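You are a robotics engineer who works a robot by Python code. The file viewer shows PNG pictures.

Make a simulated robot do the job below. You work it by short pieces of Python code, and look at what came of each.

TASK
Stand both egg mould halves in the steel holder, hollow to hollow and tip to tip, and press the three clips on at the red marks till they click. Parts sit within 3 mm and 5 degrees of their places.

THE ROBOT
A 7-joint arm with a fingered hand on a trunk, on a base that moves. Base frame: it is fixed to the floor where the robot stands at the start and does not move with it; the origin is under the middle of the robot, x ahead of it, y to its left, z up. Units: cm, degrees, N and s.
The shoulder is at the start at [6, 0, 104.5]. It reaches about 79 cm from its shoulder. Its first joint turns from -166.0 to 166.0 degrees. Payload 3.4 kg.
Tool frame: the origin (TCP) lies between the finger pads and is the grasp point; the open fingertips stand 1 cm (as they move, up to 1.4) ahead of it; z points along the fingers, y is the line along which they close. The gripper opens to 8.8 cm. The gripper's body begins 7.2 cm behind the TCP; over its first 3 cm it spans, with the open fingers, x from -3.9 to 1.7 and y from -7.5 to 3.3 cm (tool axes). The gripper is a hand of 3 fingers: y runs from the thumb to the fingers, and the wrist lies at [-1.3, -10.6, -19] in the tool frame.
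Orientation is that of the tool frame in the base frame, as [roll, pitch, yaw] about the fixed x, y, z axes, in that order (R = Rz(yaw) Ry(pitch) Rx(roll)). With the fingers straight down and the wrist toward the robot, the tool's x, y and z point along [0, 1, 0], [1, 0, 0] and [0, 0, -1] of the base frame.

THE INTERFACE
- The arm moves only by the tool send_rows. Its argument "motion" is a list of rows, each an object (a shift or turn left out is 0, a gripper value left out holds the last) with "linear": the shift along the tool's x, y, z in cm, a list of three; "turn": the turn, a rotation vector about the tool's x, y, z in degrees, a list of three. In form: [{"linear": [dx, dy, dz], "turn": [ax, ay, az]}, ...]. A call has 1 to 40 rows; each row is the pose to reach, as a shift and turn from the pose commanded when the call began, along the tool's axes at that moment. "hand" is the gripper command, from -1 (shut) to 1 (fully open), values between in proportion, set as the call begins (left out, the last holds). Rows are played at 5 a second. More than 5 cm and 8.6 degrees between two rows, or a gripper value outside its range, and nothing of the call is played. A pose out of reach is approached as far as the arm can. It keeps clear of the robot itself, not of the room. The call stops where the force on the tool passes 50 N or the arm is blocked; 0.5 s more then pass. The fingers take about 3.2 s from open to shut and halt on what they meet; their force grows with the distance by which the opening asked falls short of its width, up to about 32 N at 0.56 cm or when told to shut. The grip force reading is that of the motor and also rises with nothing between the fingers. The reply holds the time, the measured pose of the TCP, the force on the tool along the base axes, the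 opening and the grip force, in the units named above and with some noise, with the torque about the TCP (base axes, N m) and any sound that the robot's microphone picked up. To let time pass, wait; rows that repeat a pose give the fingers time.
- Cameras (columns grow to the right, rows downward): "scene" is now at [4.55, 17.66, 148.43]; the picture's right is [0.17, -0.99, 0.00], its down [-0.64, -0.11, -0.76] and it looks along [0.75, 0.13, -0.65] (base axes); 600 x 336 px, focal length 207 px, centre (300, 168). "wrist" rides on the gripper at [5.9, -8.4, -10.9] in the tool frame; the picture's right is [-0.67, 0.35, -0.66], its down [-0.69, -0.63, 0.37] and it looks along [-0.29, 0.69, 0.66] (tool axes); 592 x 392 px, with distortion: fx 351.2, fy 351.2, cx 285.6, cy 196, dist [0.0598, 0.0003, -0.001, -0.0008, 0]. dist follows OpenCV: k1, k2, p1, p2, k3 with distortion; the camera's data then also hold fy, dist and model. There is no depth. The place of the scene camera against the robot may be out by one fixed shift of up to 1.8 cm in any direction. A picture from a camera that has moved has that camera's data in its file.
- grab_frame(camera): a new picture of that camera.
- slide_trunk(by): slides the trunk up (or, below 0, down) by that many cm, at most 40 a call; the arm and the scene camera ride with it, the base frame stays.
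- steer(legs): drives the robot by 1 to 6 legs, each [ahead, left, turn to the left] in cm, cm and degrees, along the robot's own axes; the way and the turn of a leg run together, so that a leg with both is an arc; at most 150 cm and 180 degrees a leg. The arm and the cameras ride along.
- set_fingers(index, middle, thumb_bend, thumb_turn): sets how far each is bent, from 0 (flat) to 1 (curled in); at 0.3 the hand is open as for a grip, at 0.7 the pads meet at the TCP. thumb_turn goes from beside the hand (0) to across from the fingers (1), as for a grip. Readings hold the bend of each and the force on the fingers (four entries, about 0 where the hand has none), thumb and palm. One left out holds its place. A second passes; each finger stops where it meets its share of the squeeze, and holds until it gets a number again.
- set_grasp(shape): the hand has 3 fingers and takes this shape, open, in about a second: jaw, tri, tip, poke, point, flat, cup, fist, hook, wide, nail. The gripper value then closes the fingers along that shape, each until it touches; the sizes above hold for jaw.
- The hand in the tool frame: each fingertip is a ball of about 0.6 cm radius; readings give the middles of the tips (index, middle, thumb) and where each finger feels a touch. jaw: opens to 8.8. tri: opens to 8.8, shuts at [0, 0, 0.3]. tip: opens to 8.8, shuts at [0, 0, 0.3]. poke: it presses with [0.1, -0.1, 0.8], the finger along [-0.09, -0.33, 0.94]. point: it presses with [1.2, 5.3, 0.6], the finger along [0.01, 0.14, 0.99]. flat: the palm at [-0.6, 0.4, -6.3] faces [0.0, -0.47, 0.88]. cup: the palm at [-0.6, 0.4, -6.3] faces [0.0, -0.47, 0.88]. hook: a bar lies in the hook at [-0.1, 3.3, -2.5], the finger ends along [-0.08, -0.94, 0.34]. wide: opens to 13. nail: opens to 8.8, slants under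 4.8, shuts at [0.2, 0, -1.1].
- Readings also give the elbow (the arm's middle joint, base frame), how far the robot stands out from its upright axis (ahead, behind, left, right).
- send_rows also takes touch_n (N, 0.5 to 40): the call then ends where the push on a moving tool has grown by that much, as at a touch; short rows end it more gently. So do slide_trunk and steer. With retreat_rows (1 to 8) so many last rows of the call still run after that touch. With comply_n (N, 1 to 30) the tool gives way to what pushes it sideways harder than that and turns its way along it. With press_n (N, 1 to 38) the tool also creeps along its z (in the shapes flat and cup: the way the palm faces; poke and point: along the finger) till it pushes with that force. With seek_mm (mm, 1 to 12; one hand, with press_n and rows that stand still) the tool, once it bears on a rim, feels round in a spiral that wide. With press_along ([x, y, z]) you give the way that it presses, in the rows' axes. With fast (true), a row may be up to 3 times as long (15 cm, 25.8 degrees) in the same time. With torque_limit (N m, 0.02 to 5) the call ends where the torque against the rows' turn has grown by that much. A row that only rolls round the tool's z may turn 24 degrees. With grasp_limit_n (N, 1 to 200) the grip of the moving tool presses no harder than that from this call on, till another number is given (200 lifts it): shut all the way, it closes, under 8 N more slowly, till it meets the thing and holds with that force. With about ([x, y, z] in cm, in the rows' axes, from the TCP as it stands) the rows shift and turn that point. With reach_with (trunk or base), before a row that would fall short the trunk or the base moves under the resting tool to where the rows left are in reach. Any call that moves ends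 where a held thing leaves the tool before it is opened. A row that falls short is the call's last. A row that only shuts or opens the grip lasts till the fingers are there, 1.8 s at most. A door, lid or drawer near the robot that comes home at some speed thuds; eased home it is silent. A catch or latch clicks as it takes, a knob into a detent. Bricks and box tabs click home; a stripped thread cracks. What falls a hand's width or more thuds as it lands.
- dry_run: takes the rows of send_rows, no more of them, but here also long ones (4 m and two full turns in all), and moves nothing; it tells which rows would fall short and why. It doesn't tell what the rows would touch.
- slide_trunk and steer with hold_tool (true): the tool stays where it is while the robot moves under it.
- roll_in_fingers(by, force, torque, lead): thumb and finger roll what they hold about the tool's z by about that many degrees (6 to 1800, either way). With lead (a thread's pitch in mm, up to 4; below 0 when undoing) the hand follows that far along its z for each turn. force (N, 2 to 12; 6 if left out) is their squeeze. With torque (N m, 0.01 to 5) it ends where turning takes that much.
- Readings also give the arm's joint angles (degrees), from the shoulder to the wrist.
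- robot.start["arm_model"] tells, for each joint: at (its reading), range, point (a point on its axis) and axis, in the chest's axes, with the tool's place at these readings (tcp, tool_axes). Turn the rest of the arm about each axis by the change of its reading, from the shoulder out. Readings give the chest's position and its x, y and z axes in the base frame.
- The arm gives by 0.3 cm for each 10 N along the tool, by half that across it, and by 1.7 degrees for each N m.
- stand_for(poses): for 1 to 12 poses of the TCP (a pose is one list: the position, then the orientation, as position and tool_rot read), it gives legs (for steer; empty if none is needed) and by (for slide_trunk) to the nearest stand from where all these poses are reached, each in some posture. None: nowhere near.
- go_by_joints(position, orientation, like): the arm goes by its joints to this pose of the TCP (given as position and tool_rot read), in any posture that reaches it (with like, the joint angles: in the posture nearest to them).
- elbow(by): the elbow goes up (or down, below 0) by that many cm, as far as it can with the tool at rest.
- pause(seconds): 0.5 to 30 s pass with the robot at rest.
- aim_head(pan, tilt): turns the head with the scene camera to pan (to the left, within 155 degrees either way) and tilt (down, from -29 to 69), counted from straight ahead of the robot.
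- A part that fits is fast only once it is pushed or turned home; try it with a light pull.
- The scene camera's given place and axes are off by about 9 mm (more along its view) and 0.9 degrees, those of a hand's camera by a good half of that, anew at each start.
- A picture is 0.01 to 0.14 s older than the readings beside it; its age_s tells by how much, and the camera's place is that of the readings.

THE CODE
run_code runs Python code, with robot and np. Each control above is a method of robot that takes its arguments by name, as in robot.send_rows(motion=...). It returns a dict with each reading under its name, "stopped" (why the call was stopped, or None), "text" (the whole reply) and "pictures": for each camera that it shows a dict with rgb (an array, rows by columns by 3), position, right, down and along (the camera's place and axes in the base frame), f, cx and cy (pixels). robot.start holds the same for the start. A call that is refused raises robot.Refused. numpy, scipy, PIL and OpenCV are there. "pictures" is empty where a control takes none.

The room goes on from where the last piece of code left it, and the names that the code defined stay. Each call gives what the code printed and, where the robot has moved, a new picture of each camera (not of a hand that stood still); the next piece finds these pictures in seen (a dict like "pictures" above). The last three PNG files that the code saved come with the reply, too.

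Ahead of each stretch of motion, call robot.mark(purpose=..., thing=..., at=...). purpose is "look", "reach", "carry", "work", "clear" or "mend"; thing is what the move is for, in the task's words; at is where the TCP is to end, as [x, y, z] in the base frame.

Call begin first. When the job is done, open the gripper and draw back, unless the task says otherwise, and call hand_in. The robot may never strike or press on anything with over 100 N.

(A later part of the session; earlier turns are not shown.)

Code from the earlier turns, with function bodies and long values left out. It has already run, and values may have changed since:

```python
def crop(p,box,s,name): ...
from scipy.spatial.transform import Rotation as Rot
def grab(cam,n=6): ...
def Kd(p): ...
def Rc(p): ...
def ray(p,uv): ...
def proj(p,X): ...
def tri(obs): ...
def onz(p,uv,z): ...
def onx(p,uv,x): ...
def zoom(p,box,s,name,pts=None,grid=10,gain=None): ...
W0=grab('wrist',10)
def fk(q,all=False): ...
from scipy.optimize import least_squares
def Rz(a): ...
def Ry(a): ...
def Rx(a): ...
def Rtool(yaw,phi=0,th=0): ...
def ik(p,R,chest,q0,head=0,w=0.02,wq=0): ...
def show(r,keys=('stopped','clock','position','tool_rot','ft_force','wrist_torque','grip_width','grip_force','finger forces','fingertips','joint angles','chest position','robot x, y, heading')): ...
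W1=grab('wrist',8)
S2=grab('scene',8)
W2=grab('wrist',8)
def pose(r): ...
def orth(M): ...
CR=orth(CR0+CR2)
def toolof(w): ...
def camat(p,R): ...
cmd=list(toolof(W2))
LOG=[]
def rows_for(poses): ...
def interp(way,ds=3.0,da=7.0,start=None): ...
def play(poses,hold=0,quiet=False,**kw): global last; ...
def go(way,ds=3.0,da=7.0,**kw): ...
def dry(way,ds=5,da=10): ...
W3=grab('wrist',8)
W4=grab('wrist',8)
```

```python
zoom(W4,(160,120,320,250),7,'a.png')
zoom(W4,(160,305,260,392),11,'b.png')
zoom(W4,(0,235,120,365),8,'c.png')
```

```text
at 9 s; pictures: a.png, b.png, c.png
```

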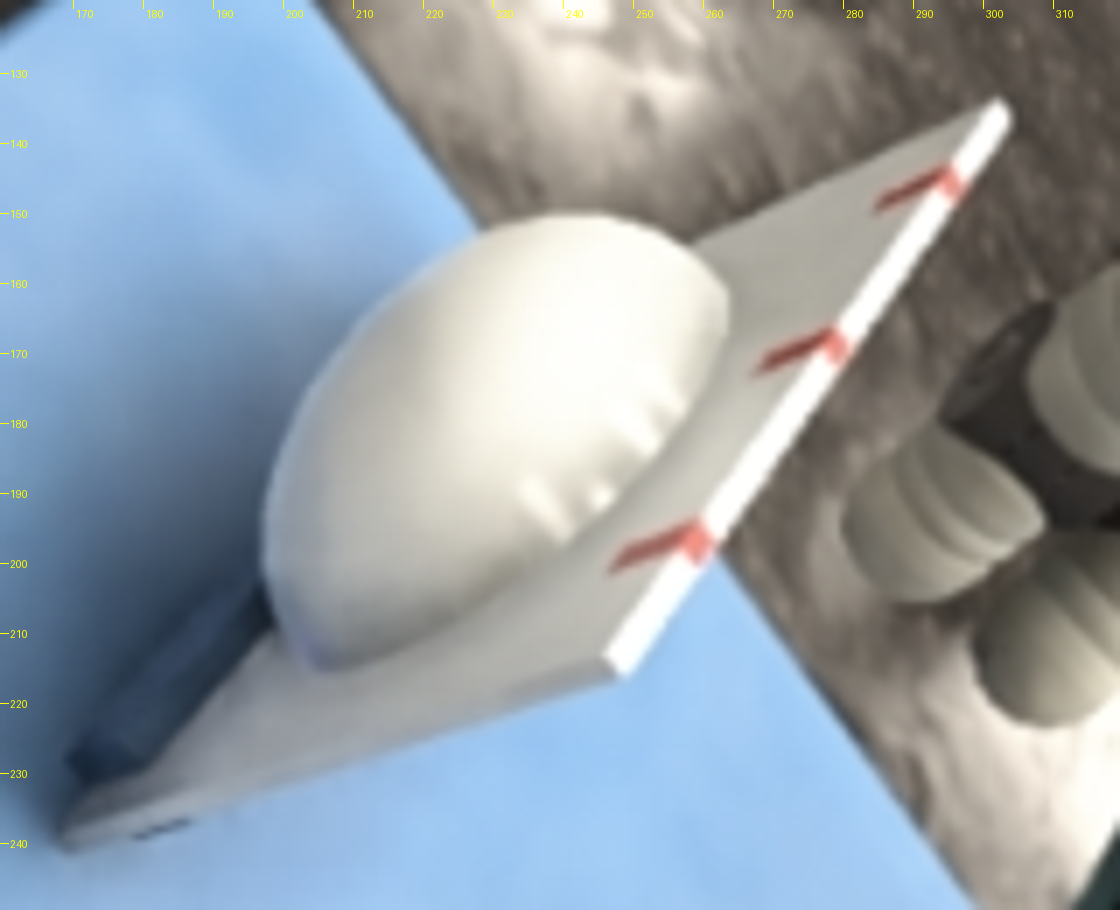

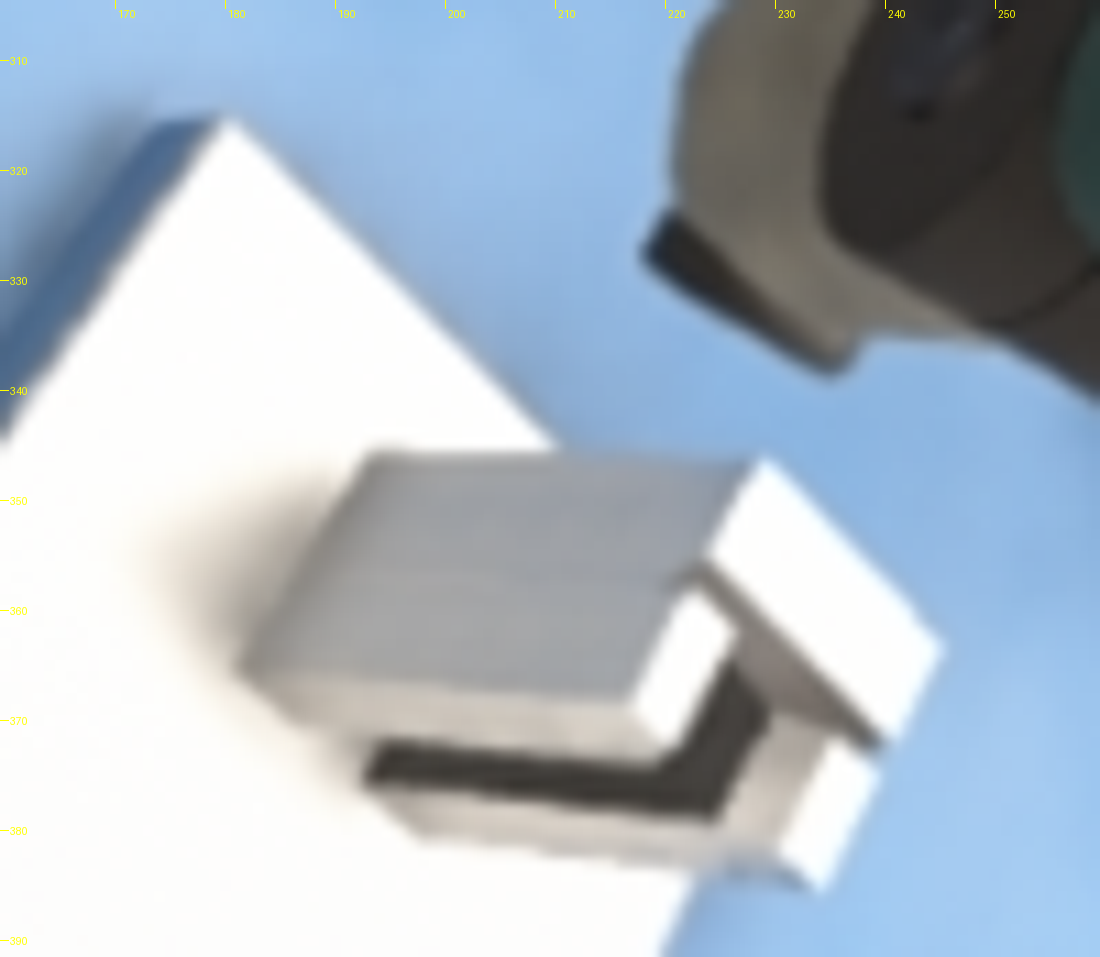

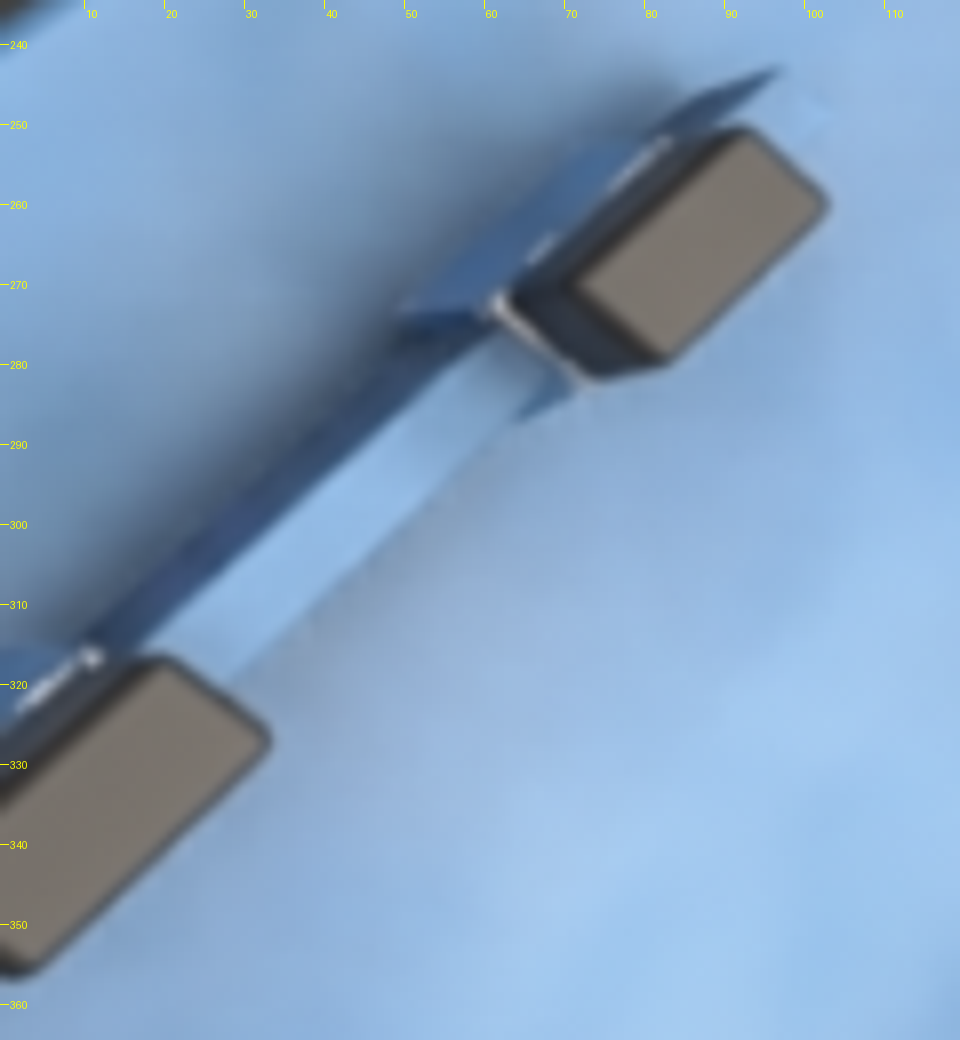

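```python
zoom(W3,(10,160,110,285),9,'a.png')
zoom(W3,(30,290,120,370),10,'b.png')
zoom(W2,(55,145,140,230),12,'c.png')
```

```text
at 9 s; pictures: a.png, b.png, c.png
```

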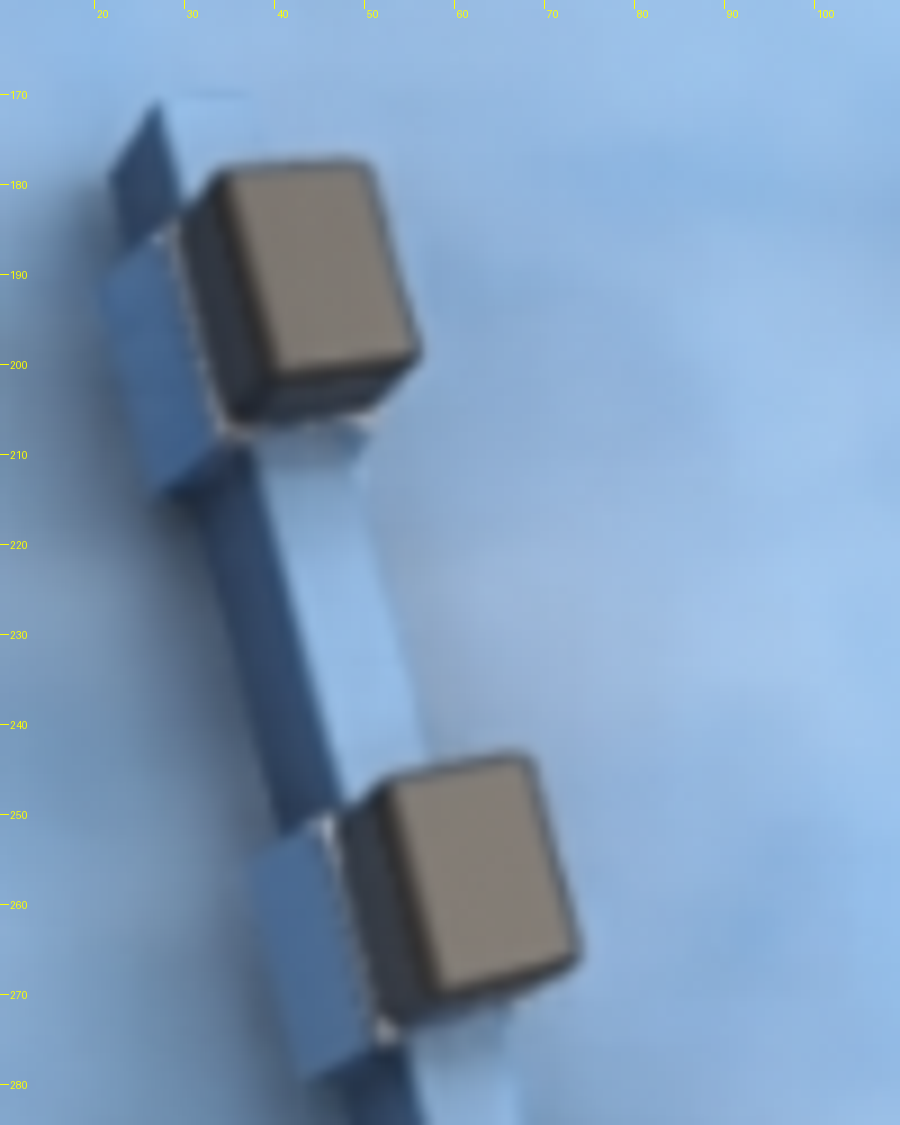

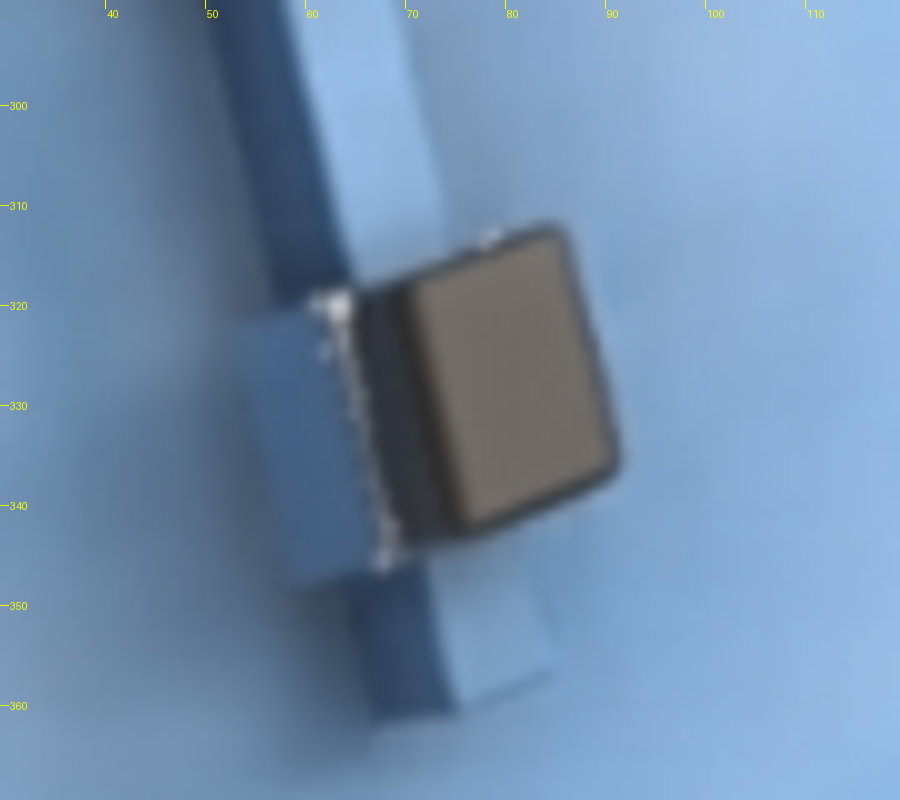

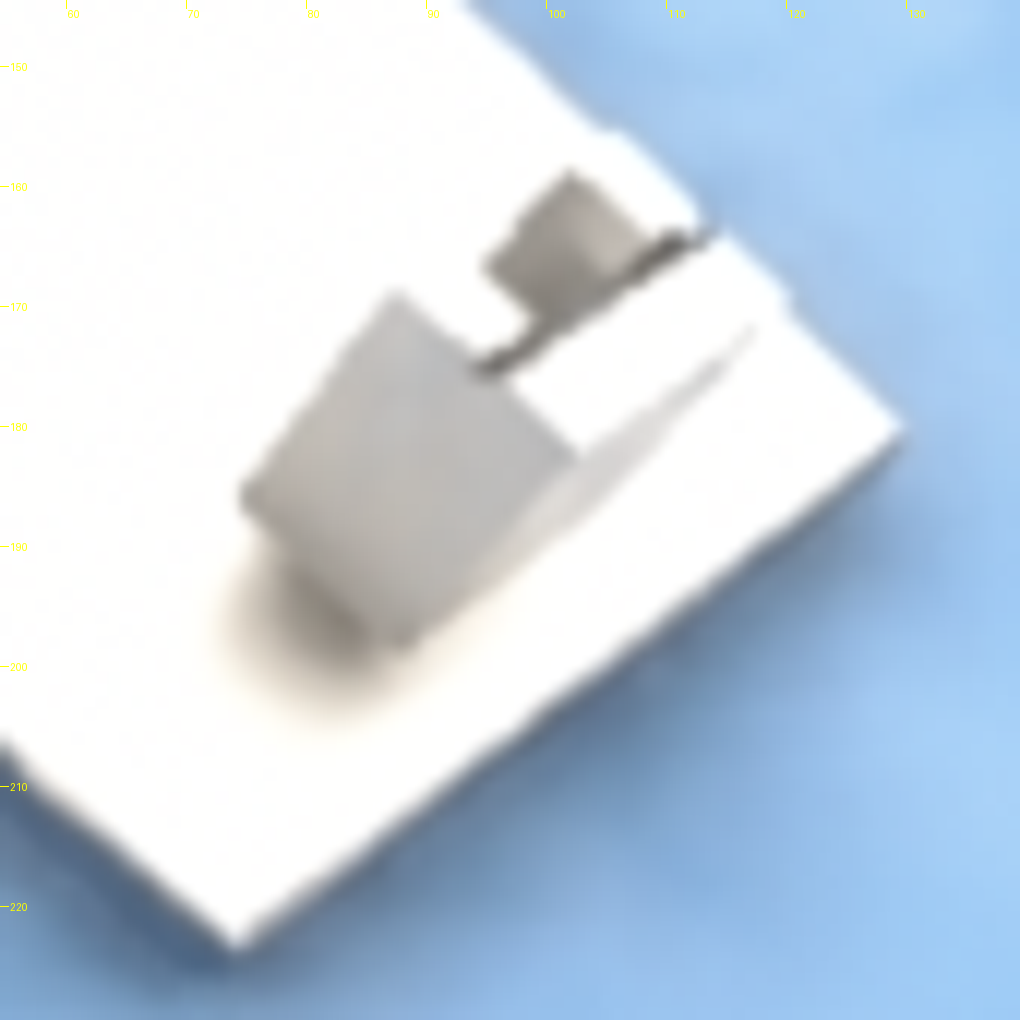

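```python
V={'W0':W0,'W1':W1,'W2':W2,'W3':W3,'W4':W4}
OBS=[]
def add(v,box,s,**k):
    for n,(x,y) in k.items(): OBS.append((v,n,np.array([box[0]+x/s-.5,box[1]+y/s-.5])))
add('W0',(140,20),11,H_FR=(362,832),H_BR=(755,592),R_FIB=(335,520),R_FOB=(450,657),R_FOT=(655,400),R_BOT=(775,342),R_FIT=(522,250))
add('W1',(0,0),6,H_FL=(277,35),H_FR=(921,717),H_BR=(1135,579),L_FOB=(444,52),L_FIB=(520,131),R_FIB=(912,556),R_FOB=(972,621),R_FOT=(1066,506),R_BOT=(1130,465),R_FIT=(1002,434))
add('W2',(55,145),12,H_FR=(238,950),H_BR=(906,427),R_FIB=(237,497),R_FOB=(395,658),R_FOT=(582,457),R_FIT=(396,287),R_BOT=(793,298))
add('W3',(130,140),12,H_FL=(130,239),L_FOB=(470,338),L_FIB=(530,528),L_FOT=(738,119),L_BOT=(968,108),L_FIT=(803,335),L_BIT=(1036,315))
add('W3',(170,255),12,H_FR=(210,780),H_BR=(930,447),R_FIB=(407,317),R_FOB=(458,522),R_FOT=(790,440),R_BOT=(1012,354),R_FIT=(720,222),R_BIT=(938,130))
add('W4',(160,305),11,H_FL=(229,116),L_FOB=(372,451),L_FIB=(235,668),L_FOT=(765,455),L_BOT=(946,648),L_FIT=(630,705),L_BIT=(822,892))
# plates: name_ (t/b)(l/r/1/2/3)(f/m/k)
add('W3',(40,0),5,A_trf=(330,266),A_trk=(359,269),A_t3m=(299,131),A_brf=(135,605),A_brk=(158,605),E_trm=(1193,420),E_t3m=(1163,333),E_t2m=(1105,170),E_brf=(925,633))
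add('W4',(160,120),7,A_trf=(604,657),A_trk=(627,678),A_tlf=(998,97),A_tlk=(1015,117),A_t3m=(697,541),A_t2m=(836,346),A_t1m=(952,182),A_brm=(62,843))
add('W4',(0,0),3,E_trm=(1080,1085),E_t3m=(1093,1022),E_brf=(825,1072))
add('W0',(160,30),5,B_tlm=(670,63),B_trm=(947,434),B_blf=(432,299),B_brf=(686,604),S_tlm=(297,339),S_trm=(706,814),S_blf=(49,593),S_brf=(406,968))
add('W1',(140,60),6,B_tlm=(763,53),B_trm=(1081,459),B_blf=(516,295),B_brf=(808,632),S_tlm=(304,401),S_trm=(762,906),S_blf=(60,653),S_brf=(462,1060),S_t1m=(386,496),S_t2m=(543,667),S_t3m=(688,827))
add('W2',(60,130),4,B_tlm=(670,81),B_trm=(946,391),B_blf=(494,225),B_brf=(742,477),B_t1m=(722,138),B_t2m=(814,241),B_t3m=(903,341),S_tlf=(145,575),S_tlk=(165,560),S_t1m=(240,644),S_t2m=(394,779),S_t3m=(538,906),S_blf=(14,665))
add('W3',(10,160),9,C1_FL=(228,168),C1_BL=(368,162),C1_BR=(418,355),C1_FR=(278,372),C2_FL=(392,780),C2_BL=(528,757),C2_BR=(578,955),C2_FR=(443,995))
add('W3',(30,290),10,C3_FL=(415,287),C3_BL=(560,230),C3_BR=(615,465),C3_FR=(470,528))
add('W4',(0,235),8,C1_FL=(745,130),C1_BL=(825,203),C1_BR=(665,358),C1_FR=(578,285),C2_FL=(162,660),C2_BL=(268,740),C2_BR=(30,970))
add('W0',(0,0),8,C2_FL=(310,283),C2_BL=(385,258),C2_BR=(520,395),C2_FR=(447,420),C3_FL=(705,682),C3_BL=(770,652),C3_BR=(890,776),C3_FR=(828,808))
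add('W1',(0,0),6,C2_FL=(165,438),C2_BL=(218,420),C2_BR=(310,510),C2_FR=(258,530),C3_FL=(430,695),C3_BL=(480,675),C3_BR=(562,755),C3_FR=(515,779))
M=dict(ex=0,ey=0,ez=0,rx=0,ry=0,rz=0,hx=72.5,hy=4,hyaw=-4,hz=95,bx=3.5,by=9,px=1,pi=5.7,po=7.5,pz=100.5,w=13,h=11,t=.35,z0=94.5,ms=4.2,cw=1.3,cl=2.2,cz=98,cyaw=-4,
 C1x=60,C1y=10,C2x=60,C2y=4,C3x=60,C3y=-1)
for n,(x,y) in dict(A=(64,24),B=(82,-17),S=(63,-16),E=(84,23)).items(): M.update({n+'x':x,n+'y':y,n+'yaw':-4,n+'lean':0})
def point(M,n):
    o,c=n.split('_')
    if o=='H': return np.array([M['hx'],M['hy'],M['hz']])+Rz(M['hyaw'])@[M['bx']*(-1 if c[0]=='F' else 1),M['by']*(1 if c[1]=='L' else -1),0]
    if o in('L','R'): return np.array([M['hx'],M['hy'],M['hz'] if c[2]=='B' else M['pz']])+Rz(M['hyaw'])@[M['px']*(-1 if c[0]=='F' else 1),(M['pi'] if c[1]=='I' else M['po'])*(1 if o=='L' else -1),0]
    if o[0]=='C': return np.array([M[o+'x'],M[o+'y'],M['cz']])+Rz(M['cyaw'])@[M['cw']/2*(-1 if c[0]=='F' else 1),M['cl']/2*(1 if c[1]=='L' else -1),0]
    return np.array([M[o+'x'],M[o+'y'],M['z0']])+Rz(M[o+'yaw'])@Ry(M[o+'lean'])@ploc(M,c)
def ploc(M,c): return np.array([{'f':-.5,'m':0,'k':.5}[c[2]]*M['t'],{'l':M['w']/2,'r':-M['w']/2,'1':M['ms'],'2':0,'3':-M['ms']}[c[1]],M['h'] if c[0]=='t' else 0])
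def cal(w,M_=None):
    m=M_ or M; w=dict(w);R=orth(Rc(w)); Rt=R.T@CR
    w['position']=w['position']+Rt@[m['ex'],m['ey'],m['ez']]
    w['right'],w['down'],w['along']=Rot.from_rotvec([m['rx'],m['ry'],m['rz']],degrees=True).as_matrix()@R;return w
def fit(verbose=True,extra=None):
    ks=list(M)
    def f(x):
        m=dict(zip(ks,x));C={k:cal(v,m) for k,v in V.items()}
        res=[(proj(C[v],point(m,n))[0]-uv)/.5 for v,n,uv in OBS]
        pr=[m['ex']/.5,m['ey']/.5,m['ez']/.5,m['rx']/.6,m['ry']/.6,m['rz']/.6]+[m[n+'lean']/2 for n in 'ABSE']+[(m[n+'yaw']-m['hyaw'])/2 for n in 'ABSE']
        return np.r_[np.ravel(res),pr,extra(m) if extra else []]
    s=least_squares(f,[M[k] for k in ks],loss='soft_l1',f_scale=2)
    sd=np.sqrt(np.diag(np.linalg.inv(s.jac.T@s.jac)));M.update(zip(ks,s.x))
    e=s.fun[:2*len(OBS)].reshape(-1,2)*.5
    print('rms',np.sqrt((e**2).mean()))
    print(', '.join(f'{k}={M[k]:.2f}±{d:.2f}' for k,d in zip(ks,sd)))
    for v in V: 
        ee=e[[o[0]==v for o in OBS]]
        if len(ee):print(v,ee.mean(0),ee.std(0))
    print([(o[0],o[1],x.round(1).tolist()) for o,x in zip(OBS,e) if np.abs(x).max()>1.2])
fit()
```

```text
rms 0.4016100124364908
ex=-0.01±0.07, ey=-0.96±0.07, ez=-0.52±0.42, rx=-0.18±0.06, ry=0.22±0.08, rz=1.01±0.05, hx=76.08±0.06, hy=5.04±0.06, hyaw=-2.91±0.12, hz=92.37±0.43, bx=4.47±0.03, by=9.38±0.02, px=1.31±0.02, pi=6.08±0.02, po=8.17±0.02, pz=97.73±0.42, w=14.04±0.03, h=12.37±0.06, t=0.44±0.03, z0=91.23±0.44, ms=4.61±0.02, cw=1.07±0.02, cl=1.98±0.01, cz=95.40±0.40, cyaw=-3.12±0.38, C1x=61.37±0.03, C1y=11.75±0.05, C2x=61.03±0.03, C2y=5.81±0.05, C3x=60.71±0.03, C3y=-0.13±0.05, Ax=67.02±0.05, Ay=27.04±0.08, Ayaw=-2.86±0.20, Alean=-1.91±0.19, Bx=85.98±0.11, By=-16.96±0.07, Byaw=-2.92±0.30, Blean=-1.72±0.38, Sx=64.90±0.08, Sy=-15.83±0.06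, Syaw=-3.23±0.19, Slean=-2.12±0.23, Ex=88.04±0.14, Ey=25.97±0.08, Eyaw=-2.02±0.84, Elean=-2.18±0.41
W0 [0.003 0.018] [0.297 0.339]
W1 [ 0.07  -0.124] [0.332 0.407]
W2 [0.054 0.394] [0.495 0.416]
W3 [-0.008 -0.249] [0.426 0.338]
W4 [-0.097  0.145] [0.31  0.288]
[('W2', 'R_FIB', [-0.8, 1.4])]
at 9 s; pictures: none, as the robot has not moved
```

```python
def tipsproj(w,tips,m=None):
    p,R=toolof(w);c=cal(w,m);X=p+np.array(tips)@R.T
    return proj(c,X),0.6*351/np.linalg.norm(X-c['position'],axis=1)
def circ(uv,rad): return [(u+r*np.cos(a),v+r*np.sin(a)) for (u,v),r in zip(uv,rad) for a in np.linspace(0,6.28,24)]+list(uv)
uv,rad=tipsproj(W4,LOG[-1]['fingertips']);print(uv,rad)
zoom(W4,(200,160,350,350),6,'a.png',pts=circ(uv,rad))
uv,rad=tipsproj(W1,robot.start['fingertips']);print(uv,rad)
zoom(W1,(180,150,350,392),5,'b.png',pts=circ(uv,rad))
names=sorted(set(o[1] for o in OBS))
zoom(S2,(200,90,410,220),6,'c.png',pts=proj(S2,[point(M,n) for n in names]))
```

```text
[[293.848 198.306]
 [312.007 214.251]
 [239.967 318.153]] [11.613 11.316 14.608]
[[304.424 179.631]
 [320.939 197.249]
 [222.411 354.71 ]] [10.997 10.65  15.433]
at 9 s; pictures: a.png, b.png, c.png
```

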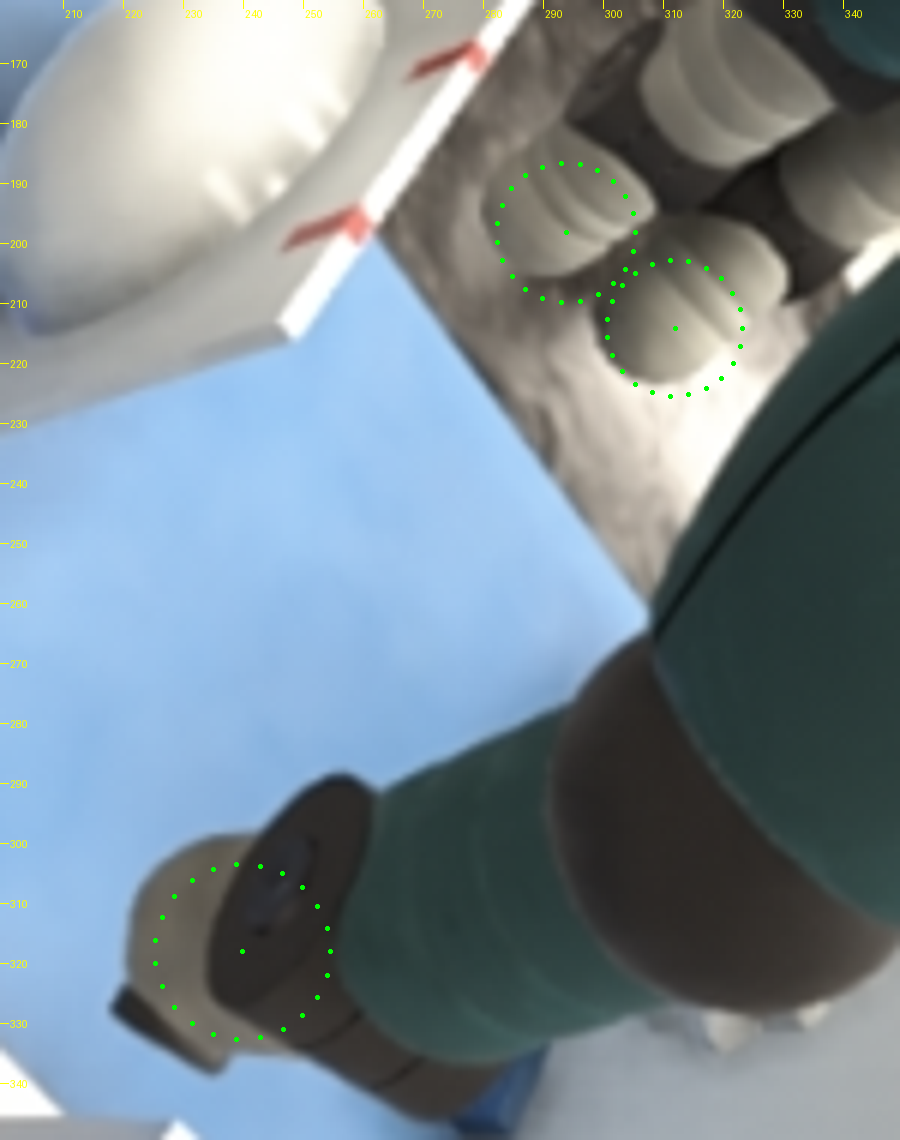

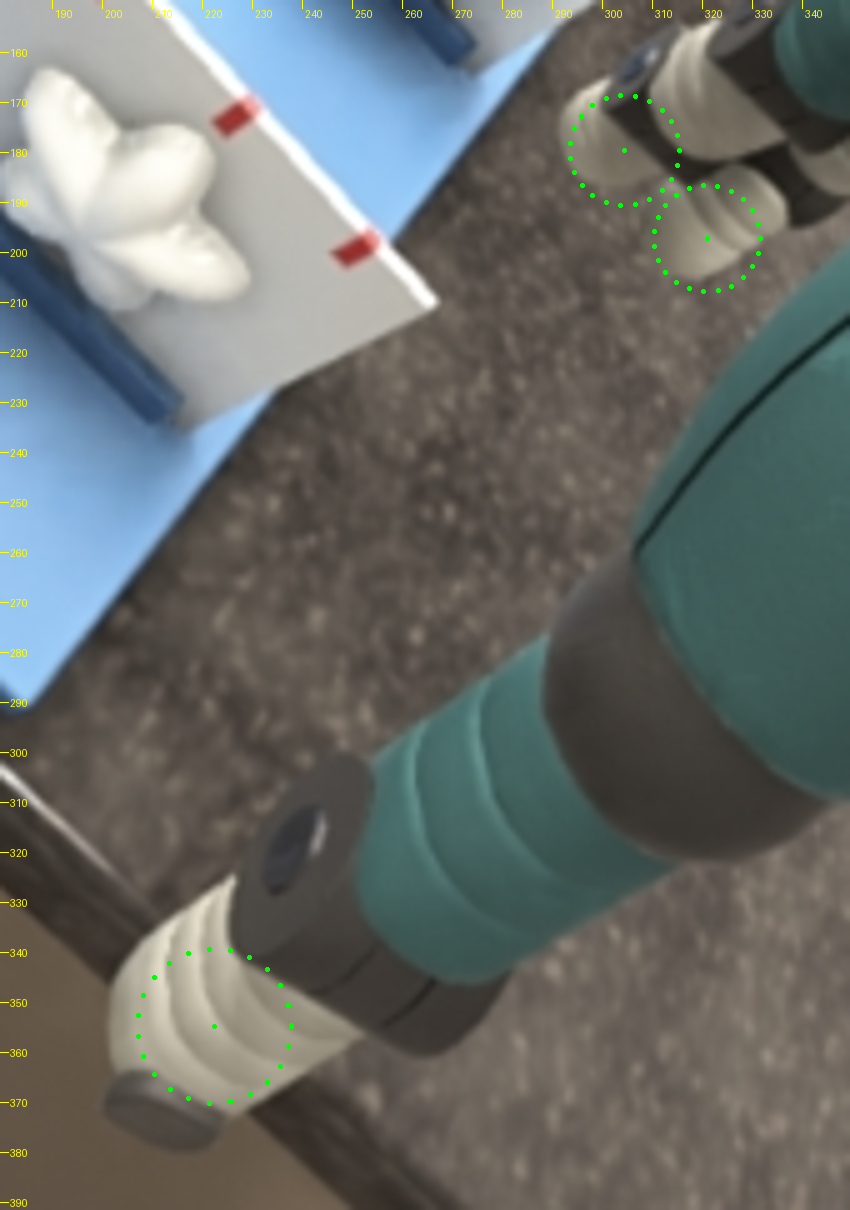

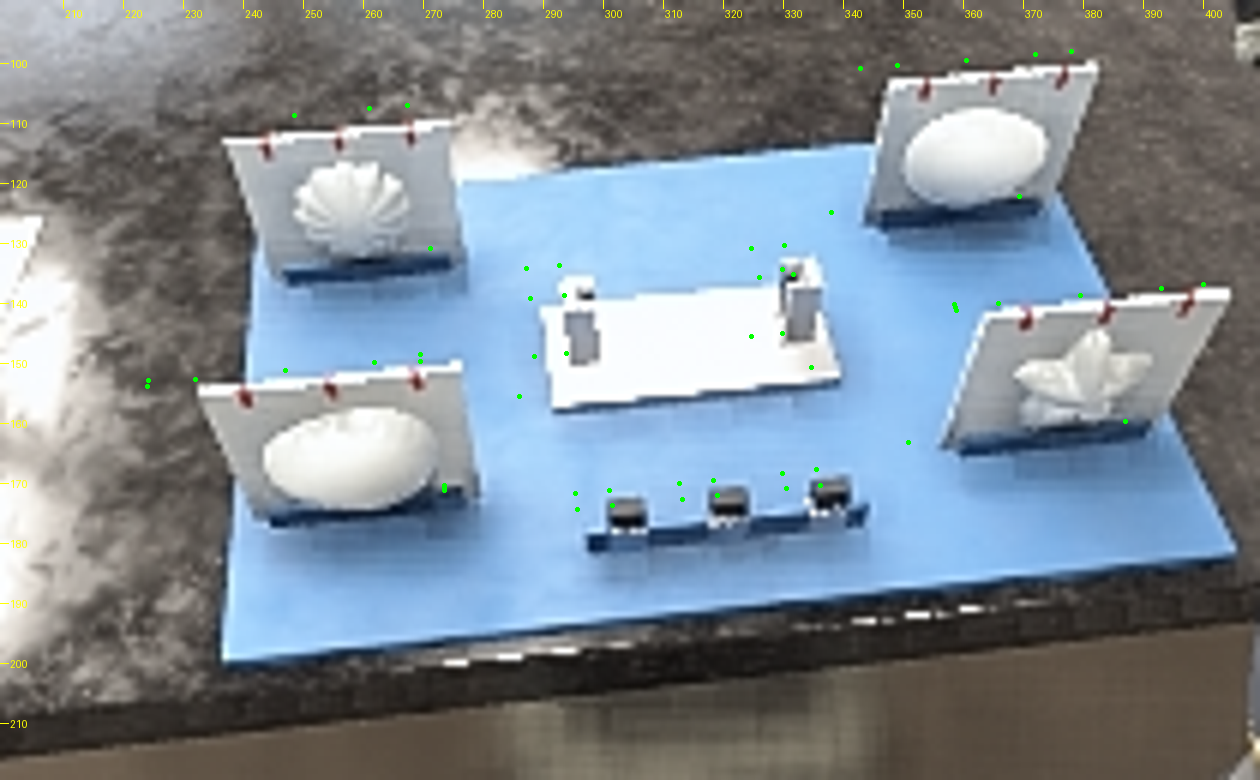

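```python
TIPS=[([0.46,3.34,0.33],(290.7,194.3)),([-0.88,3.45,0.26],(309.5,212.3)),([0.5,4.86,0.22],(302,176.3)),([-0.96,5.01,0.31],(318.5,194.7))]
def tipres(m):
    uv,_=tipsproj(W4,[t[0] for t in TIPS],m);return np.ravel(uv-np.array([t[1] for t in TIPS]))/2.5
fit(extra=tipres)
At=point(M,'A_t2m');print(At)
ch=np.array(last['chest position'])
for phi in(-20,-25):
  for dz in(-1,2,4):
    q,e=ik(At+[0,0,dz],Rtool(177,phi),ch,np.array([10,40,-30,50,-20,100,-120.]));print(phi,dz,q.round(),round(e,2))
dry([([64.5,19,109.5],Rtool(135,-16)),(At+[0,-1.3,3.5],Rtool(177,-20)),(At+[0,0,-1],Rtool(177,-20))])
```

```text
rms 0.40259701349548543
ex=-0.05±0.04, ey=-0.99±0.05, ez=-0.64±0.09, rx=-0.20±0.06, ry=0.22±0.08, rz=0.97±0.05, hx=76.06±0.05, hy=5.01±0.03, hyaw=-2.95±0.11, hz=92.52±0.12, bx=4.46±0.03, by=9.37±0.02, px=1.31±0.02, pi=6.08±0.02, po=8.17±0.02, pz=97.88±0.11, w=14.04±0.03, h=12.36±0.06, t=0.44±0.03, z0=91.37±0.14, ms=4.61±0.02, cw=1.07±0.02, cl=1.98±0.01, cz=95.52±0.10, cyaw=-3.16±0.38, C1x=61.37±0.03, C1y=11.73±0.03, C2x=61.03±0.03, C2y=5.79±0.02, C3x=60.71±0.03, C3y=-0.15±0.02, Ax=67.03±0.05, Ay=27.02±0.06, Ayaw=-2.90±0.20, Alean=-1.88±0.19, Bx=85.96±0.10, By=-16.99±0.04, Byaw=-2.97±0.30, Blean=-1.72±0.38, Sx=64.88±0.06, Sy=-15.86±0.03, Syaw=-3.26±0.19, Slean=-2.14±0.23, Ex=88.04±0.14, Ey=25.93±0.06, Eyaw=-2.11±0.83, Elean=-2.14±0.41
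W0 [-0.018  0.001] [0.303 0.333]
W1 [ 0.06  -0.108] [0.342 0.411]
W2 [0.083 0.408] [0.493 0.424]
W3 [ 0.011 -0.264] [0.419 0.33 ]
W4 [-0.115  0.137] [0.291 0.289]
[('W2', 'R_FIB', [-0.8, 1.4])]
[ 66.621  27.037 103.724]
-20 -1 [  -2.   60.   42.   45.   -0.  105. -150.] 0.0
-20 2 [  -6.   58.   33.   40.    8.  110. -151.] 0.0
-20 4 [  -4.   60.   46.   35.   -2.  114. -146.] 0.0
-25 -1 [   6.   64.   57.   50.   -8.  102. -149.] 0.0
-25 2 [   1.   58.   45.   46.    2.  106. -151.] 0.0
-25 4 [  -2.   57.   39.   42.    7.  110. -152.] 0.0
every row is in reach
fingertips at the last pose, as now bent (base frame): [[63.2, 26.8, 102.1], [63.3, 28.1, 102.7], [70.1, 26.9, 102.4]]
at 9 s; pictures: scene, wrist
```

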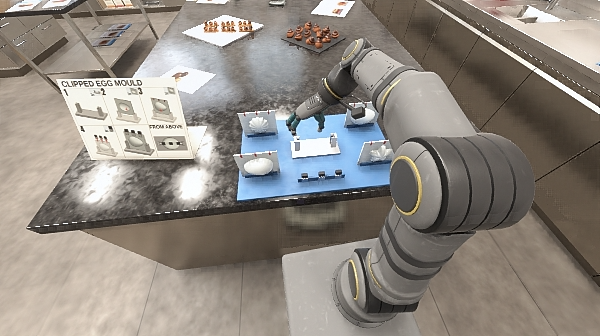

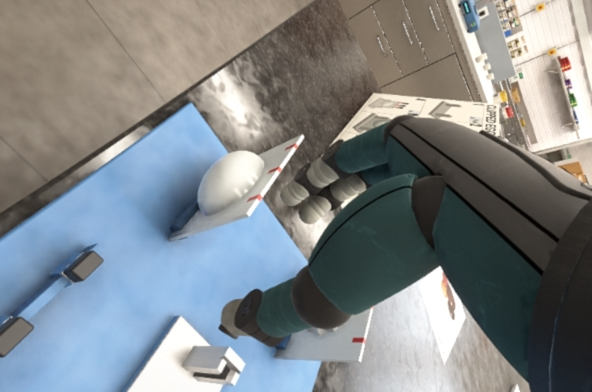

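```python
RA=Rz(-2.95)@Ry(-1.9)@Rtool(180,-20)
robot.mark(purpose='reach',thing='near left egg mould half',at=(At+[0,0,-1]).tolist())
r=go([([64.8,19.5,110],Rtool(135,-16)),(At+[-0.1,-0.8,2.6],RA)],hand=-0.3)
W5=grab('wrist',8);S5=grab('scene',6);V['W5']=W5
def err(w): 
    p,R=toolof(w);print('tool',p,'minus cmd',p-cmd[0],'rot(base)',Rot.from_matrix(R@cmd[1].T).as_rotvec(degrees=True))
err(W5)
An=['A_'+a+b+c for a in 'tb' for b in 'lr' for c in 'fk']+['A_t1m','A_t2m','A_t3m']
zoom(W5,(0,0,400,392),3,'a.png',grid=20,pts=proj(cal(W5),[point(M,n) for n in An+['C1_FL','C1_BL','C1_BR','C1_FR']]))
```

```text
stopped: None; clock: 13.0; position: [66.56, 26.1, 106.25]; tool_rot: [-178.0, 19.7, -92.4]; ft_force: [-0.5, 0.1, 0.9]; wrist_torque: [-0.01, 0.04, -0.01]; grip_width: 2.94; grip_force: 0.1; finger forces: [0.0, 0.0, 0.1, 0.0, 0.0, 0.0]; fingertips: [[0.48, 2.26, 0.43], [-0.94, 1.99, 0.25], [0.03, -2.17, 0.28]]; joint angles: [-10.4, 51.5, 17.1, 45.7, 17.9, 108.9, -157.7]; chest position: [19.29, 4.01, 111.05]; robot x, y, heading: [19.01, 3.94, -0.1]
  EXTRA joints allow a turn about the tool's z of [150.0, -20.0]
tool [ 66.644  26.09  106.091] minus cmd [ 0.124 -0.147 -0.233] rot(base) [-0.371  0.016 -0.127]
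at 13 s; pictures: scene, wrist, a.png
```

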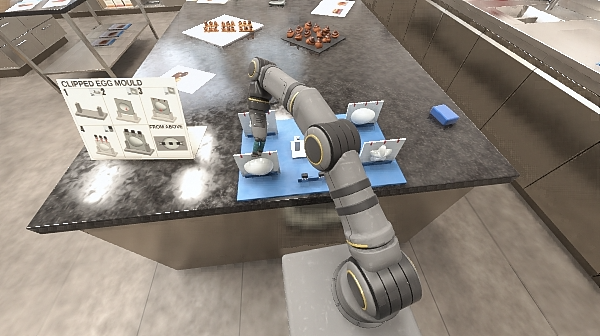

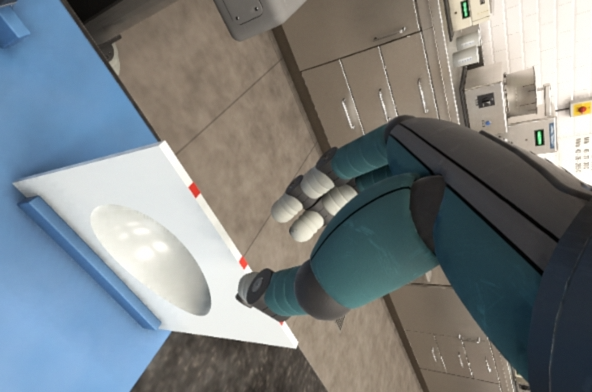

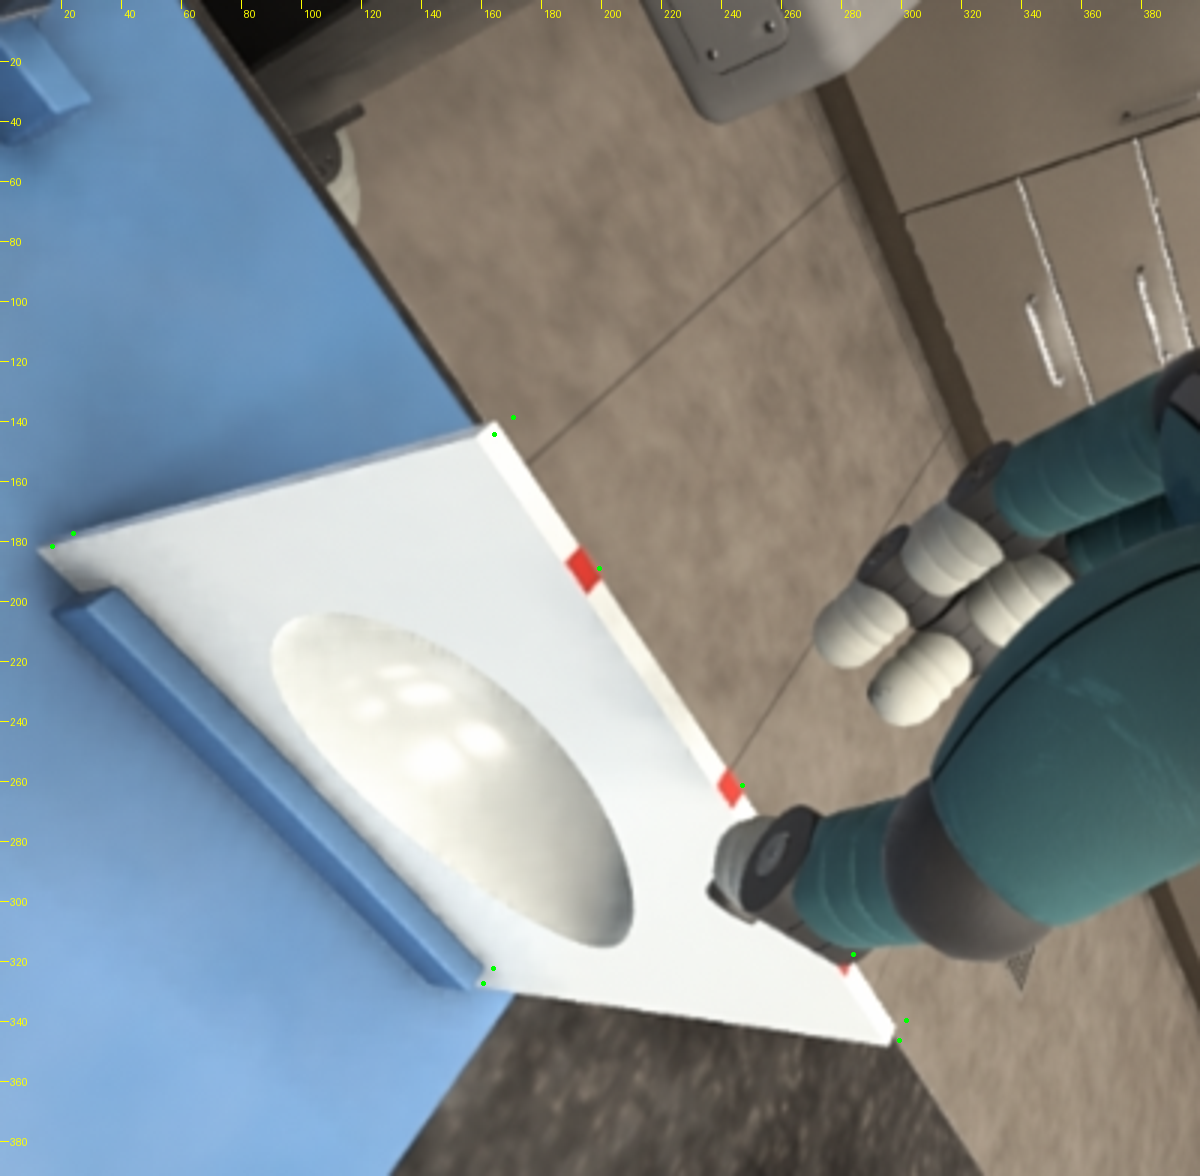

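```python
zoom(W5,(150,130,260,280),8,'a.png')
zoom(W5,(150,290,310,360),8,'b.png')
zoom(W5,(0,160,70,220),12,'c.png')
```

```text
at 13 s; pictures: a.png, b.png, c.png
```

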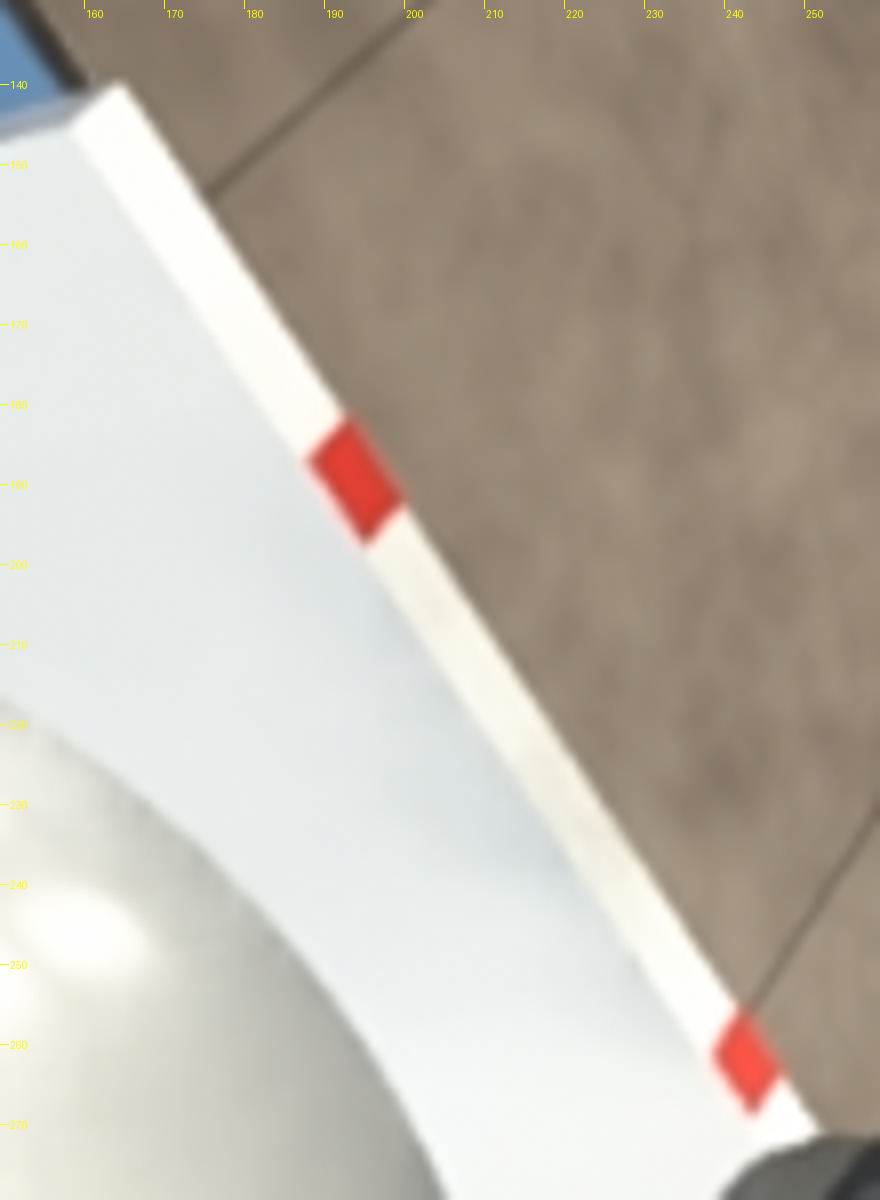

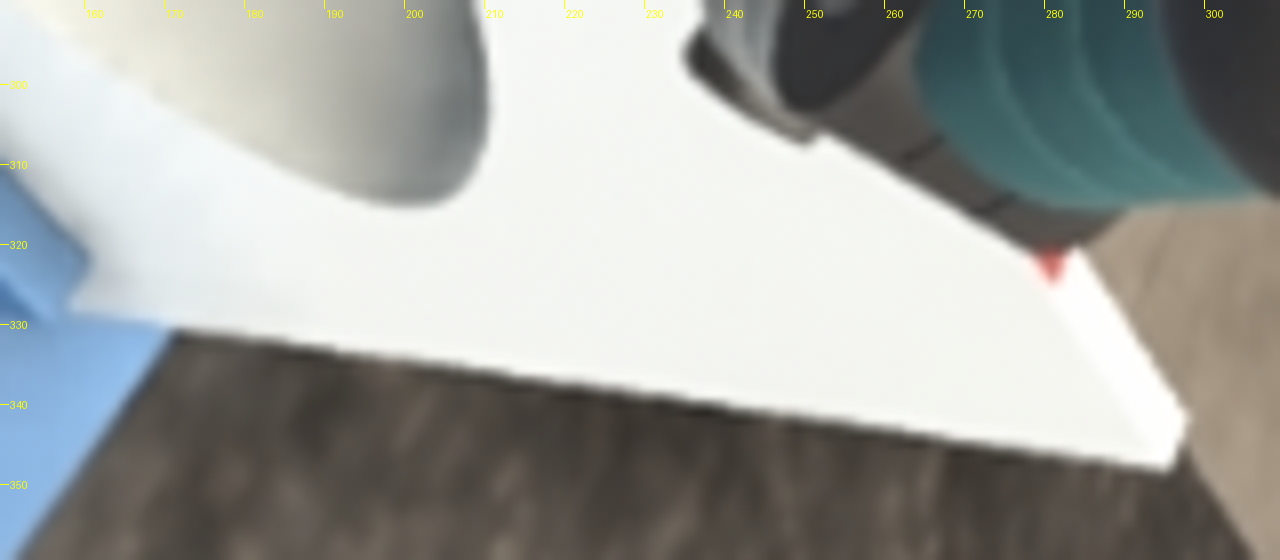

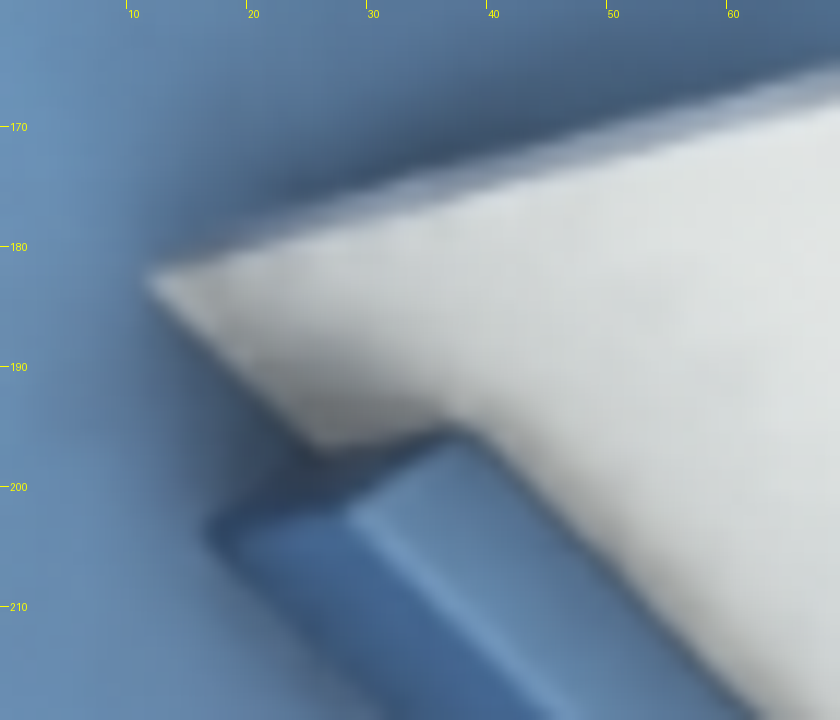

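```python
add('W5',(150,130),8,A_trk=(68,124),A_trf=(121,81),A_t3m=(356,481),A_t2m=(748,1063))
add('W5',(150,290),8,A_tlk=(1170,472),A_tlf=(1191,418),A_blk=(66,313))
add('W5',(0,160),12,A_brk=(139,281))
fit(extra=tipres)
At=point(M,'A_t2m');print(At)
def onplate(w,uv,o,face):
    c=cal(w);Rp=Rz(M[o+'yaw'])@Ry(M[o+'lean']);P0=np.array([M[o+'x'],M[o+'y'],M['z0']]);a,v=ray(c,uv);a=Rp.T@(a-P0);v=Rp.T@v
    return a+v*(face*M['t']/2-a[0])/v[0]
for uv in[(110,204),(150,217),(180,248),(205,280),(205,314),(170,302),(130,273),(100,243),(89,218),(38,195),(161,323)]: print(uv,onplate(W5,uv,'A',1))
```

```text
rms 0.4321560439898409
ex=-0.16±0.03, ey=-0.91±0.03, ez=-0.48±0.09, rx=-0.14±0.05, ry=0.39±0.05, rz=0.85±0.03, hx=76.07±0.05, hy=4.98±0.03, hyaw=-3.11±0.10, hz=92.31±0.11, bx=4.46±0.03, by=9.38±0.02, px=1.30±0.02, pi=6.09±0.02, po=8.18±0.02, pz=97.68±0.11, w=14.06±0.03, h=12.44±0.04, t=0.44±0.02, z0=91.01±0.09, ms=4.62±0.02, cw=1.07±0.01, cl=1.98±0.01, cz=95.30±0.09, cyaw=-3.25±0.38, C1x=61.43±0.02, C1y=11.75±0.02, C2x=61.09±0.02, C2y=5.80±0.02, C3x=60.74±0.03, C3y=-0.17±0.02, Ax=67.17±0.02, Ay=27.06±0.02, Ayaw=-3.07±0.10, Alean=-1.87±0.11, Bx=86.01±0.08, By=-17.04±0.04, Byaw=-3.18±0.29, Blean=-1.89±0.33, Sx=64.93±0.05, Sy=-15.89±0.03, Syaw=-3.35±0.18, Slean=-2.17±0.20, Ex=88.19±0.13, Ey=25.93±0.05, Eyaw=-2.39±0.81, Elean=-2.20±0.39
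W0 [-0.165 -0.036] [0.304 0.301]
W1 [ 0.106 -0.075] [0.37  0.401]
W2 [0.161 0.493] [0.451 0.505]
W3 [ 0.082 -0.367] [0.38  0.344]
W4 [-0.263  0.258] [0.239 0.343]
W5 [0.201 0.04 ] [0.352 0.243]
[('W2', 'R_FIB', [-0.6, 1.6]), ('W2', 'R_BOT', [-0.2, 1.4])]
[ 66.76   27.083 103.443]
(110, 204) [ 0.219 -4.687  6.646]
(150, 217) [ 0.219 -3.594  8.774]
(180, 248) [ 0.219 -1.394  9.172]
(205, 280) [0.219 1.128 9.185]
(205, 314) [0.219 4.452 6.841]
(170, 302) [0.219 3.445 4.381]
(130, 273) [0.219 0.619 2.962]
(100, 243) [ 0.219 -2.082  2.77 ]
(89, 218) [ 0.219 -3.99   3.915]
(38, 195) [ 0.219 -5.983  1.301]
(161, 323) [0.219 6.151 1.159]
at 13 s; pictures: none, as the robot has not moved
```

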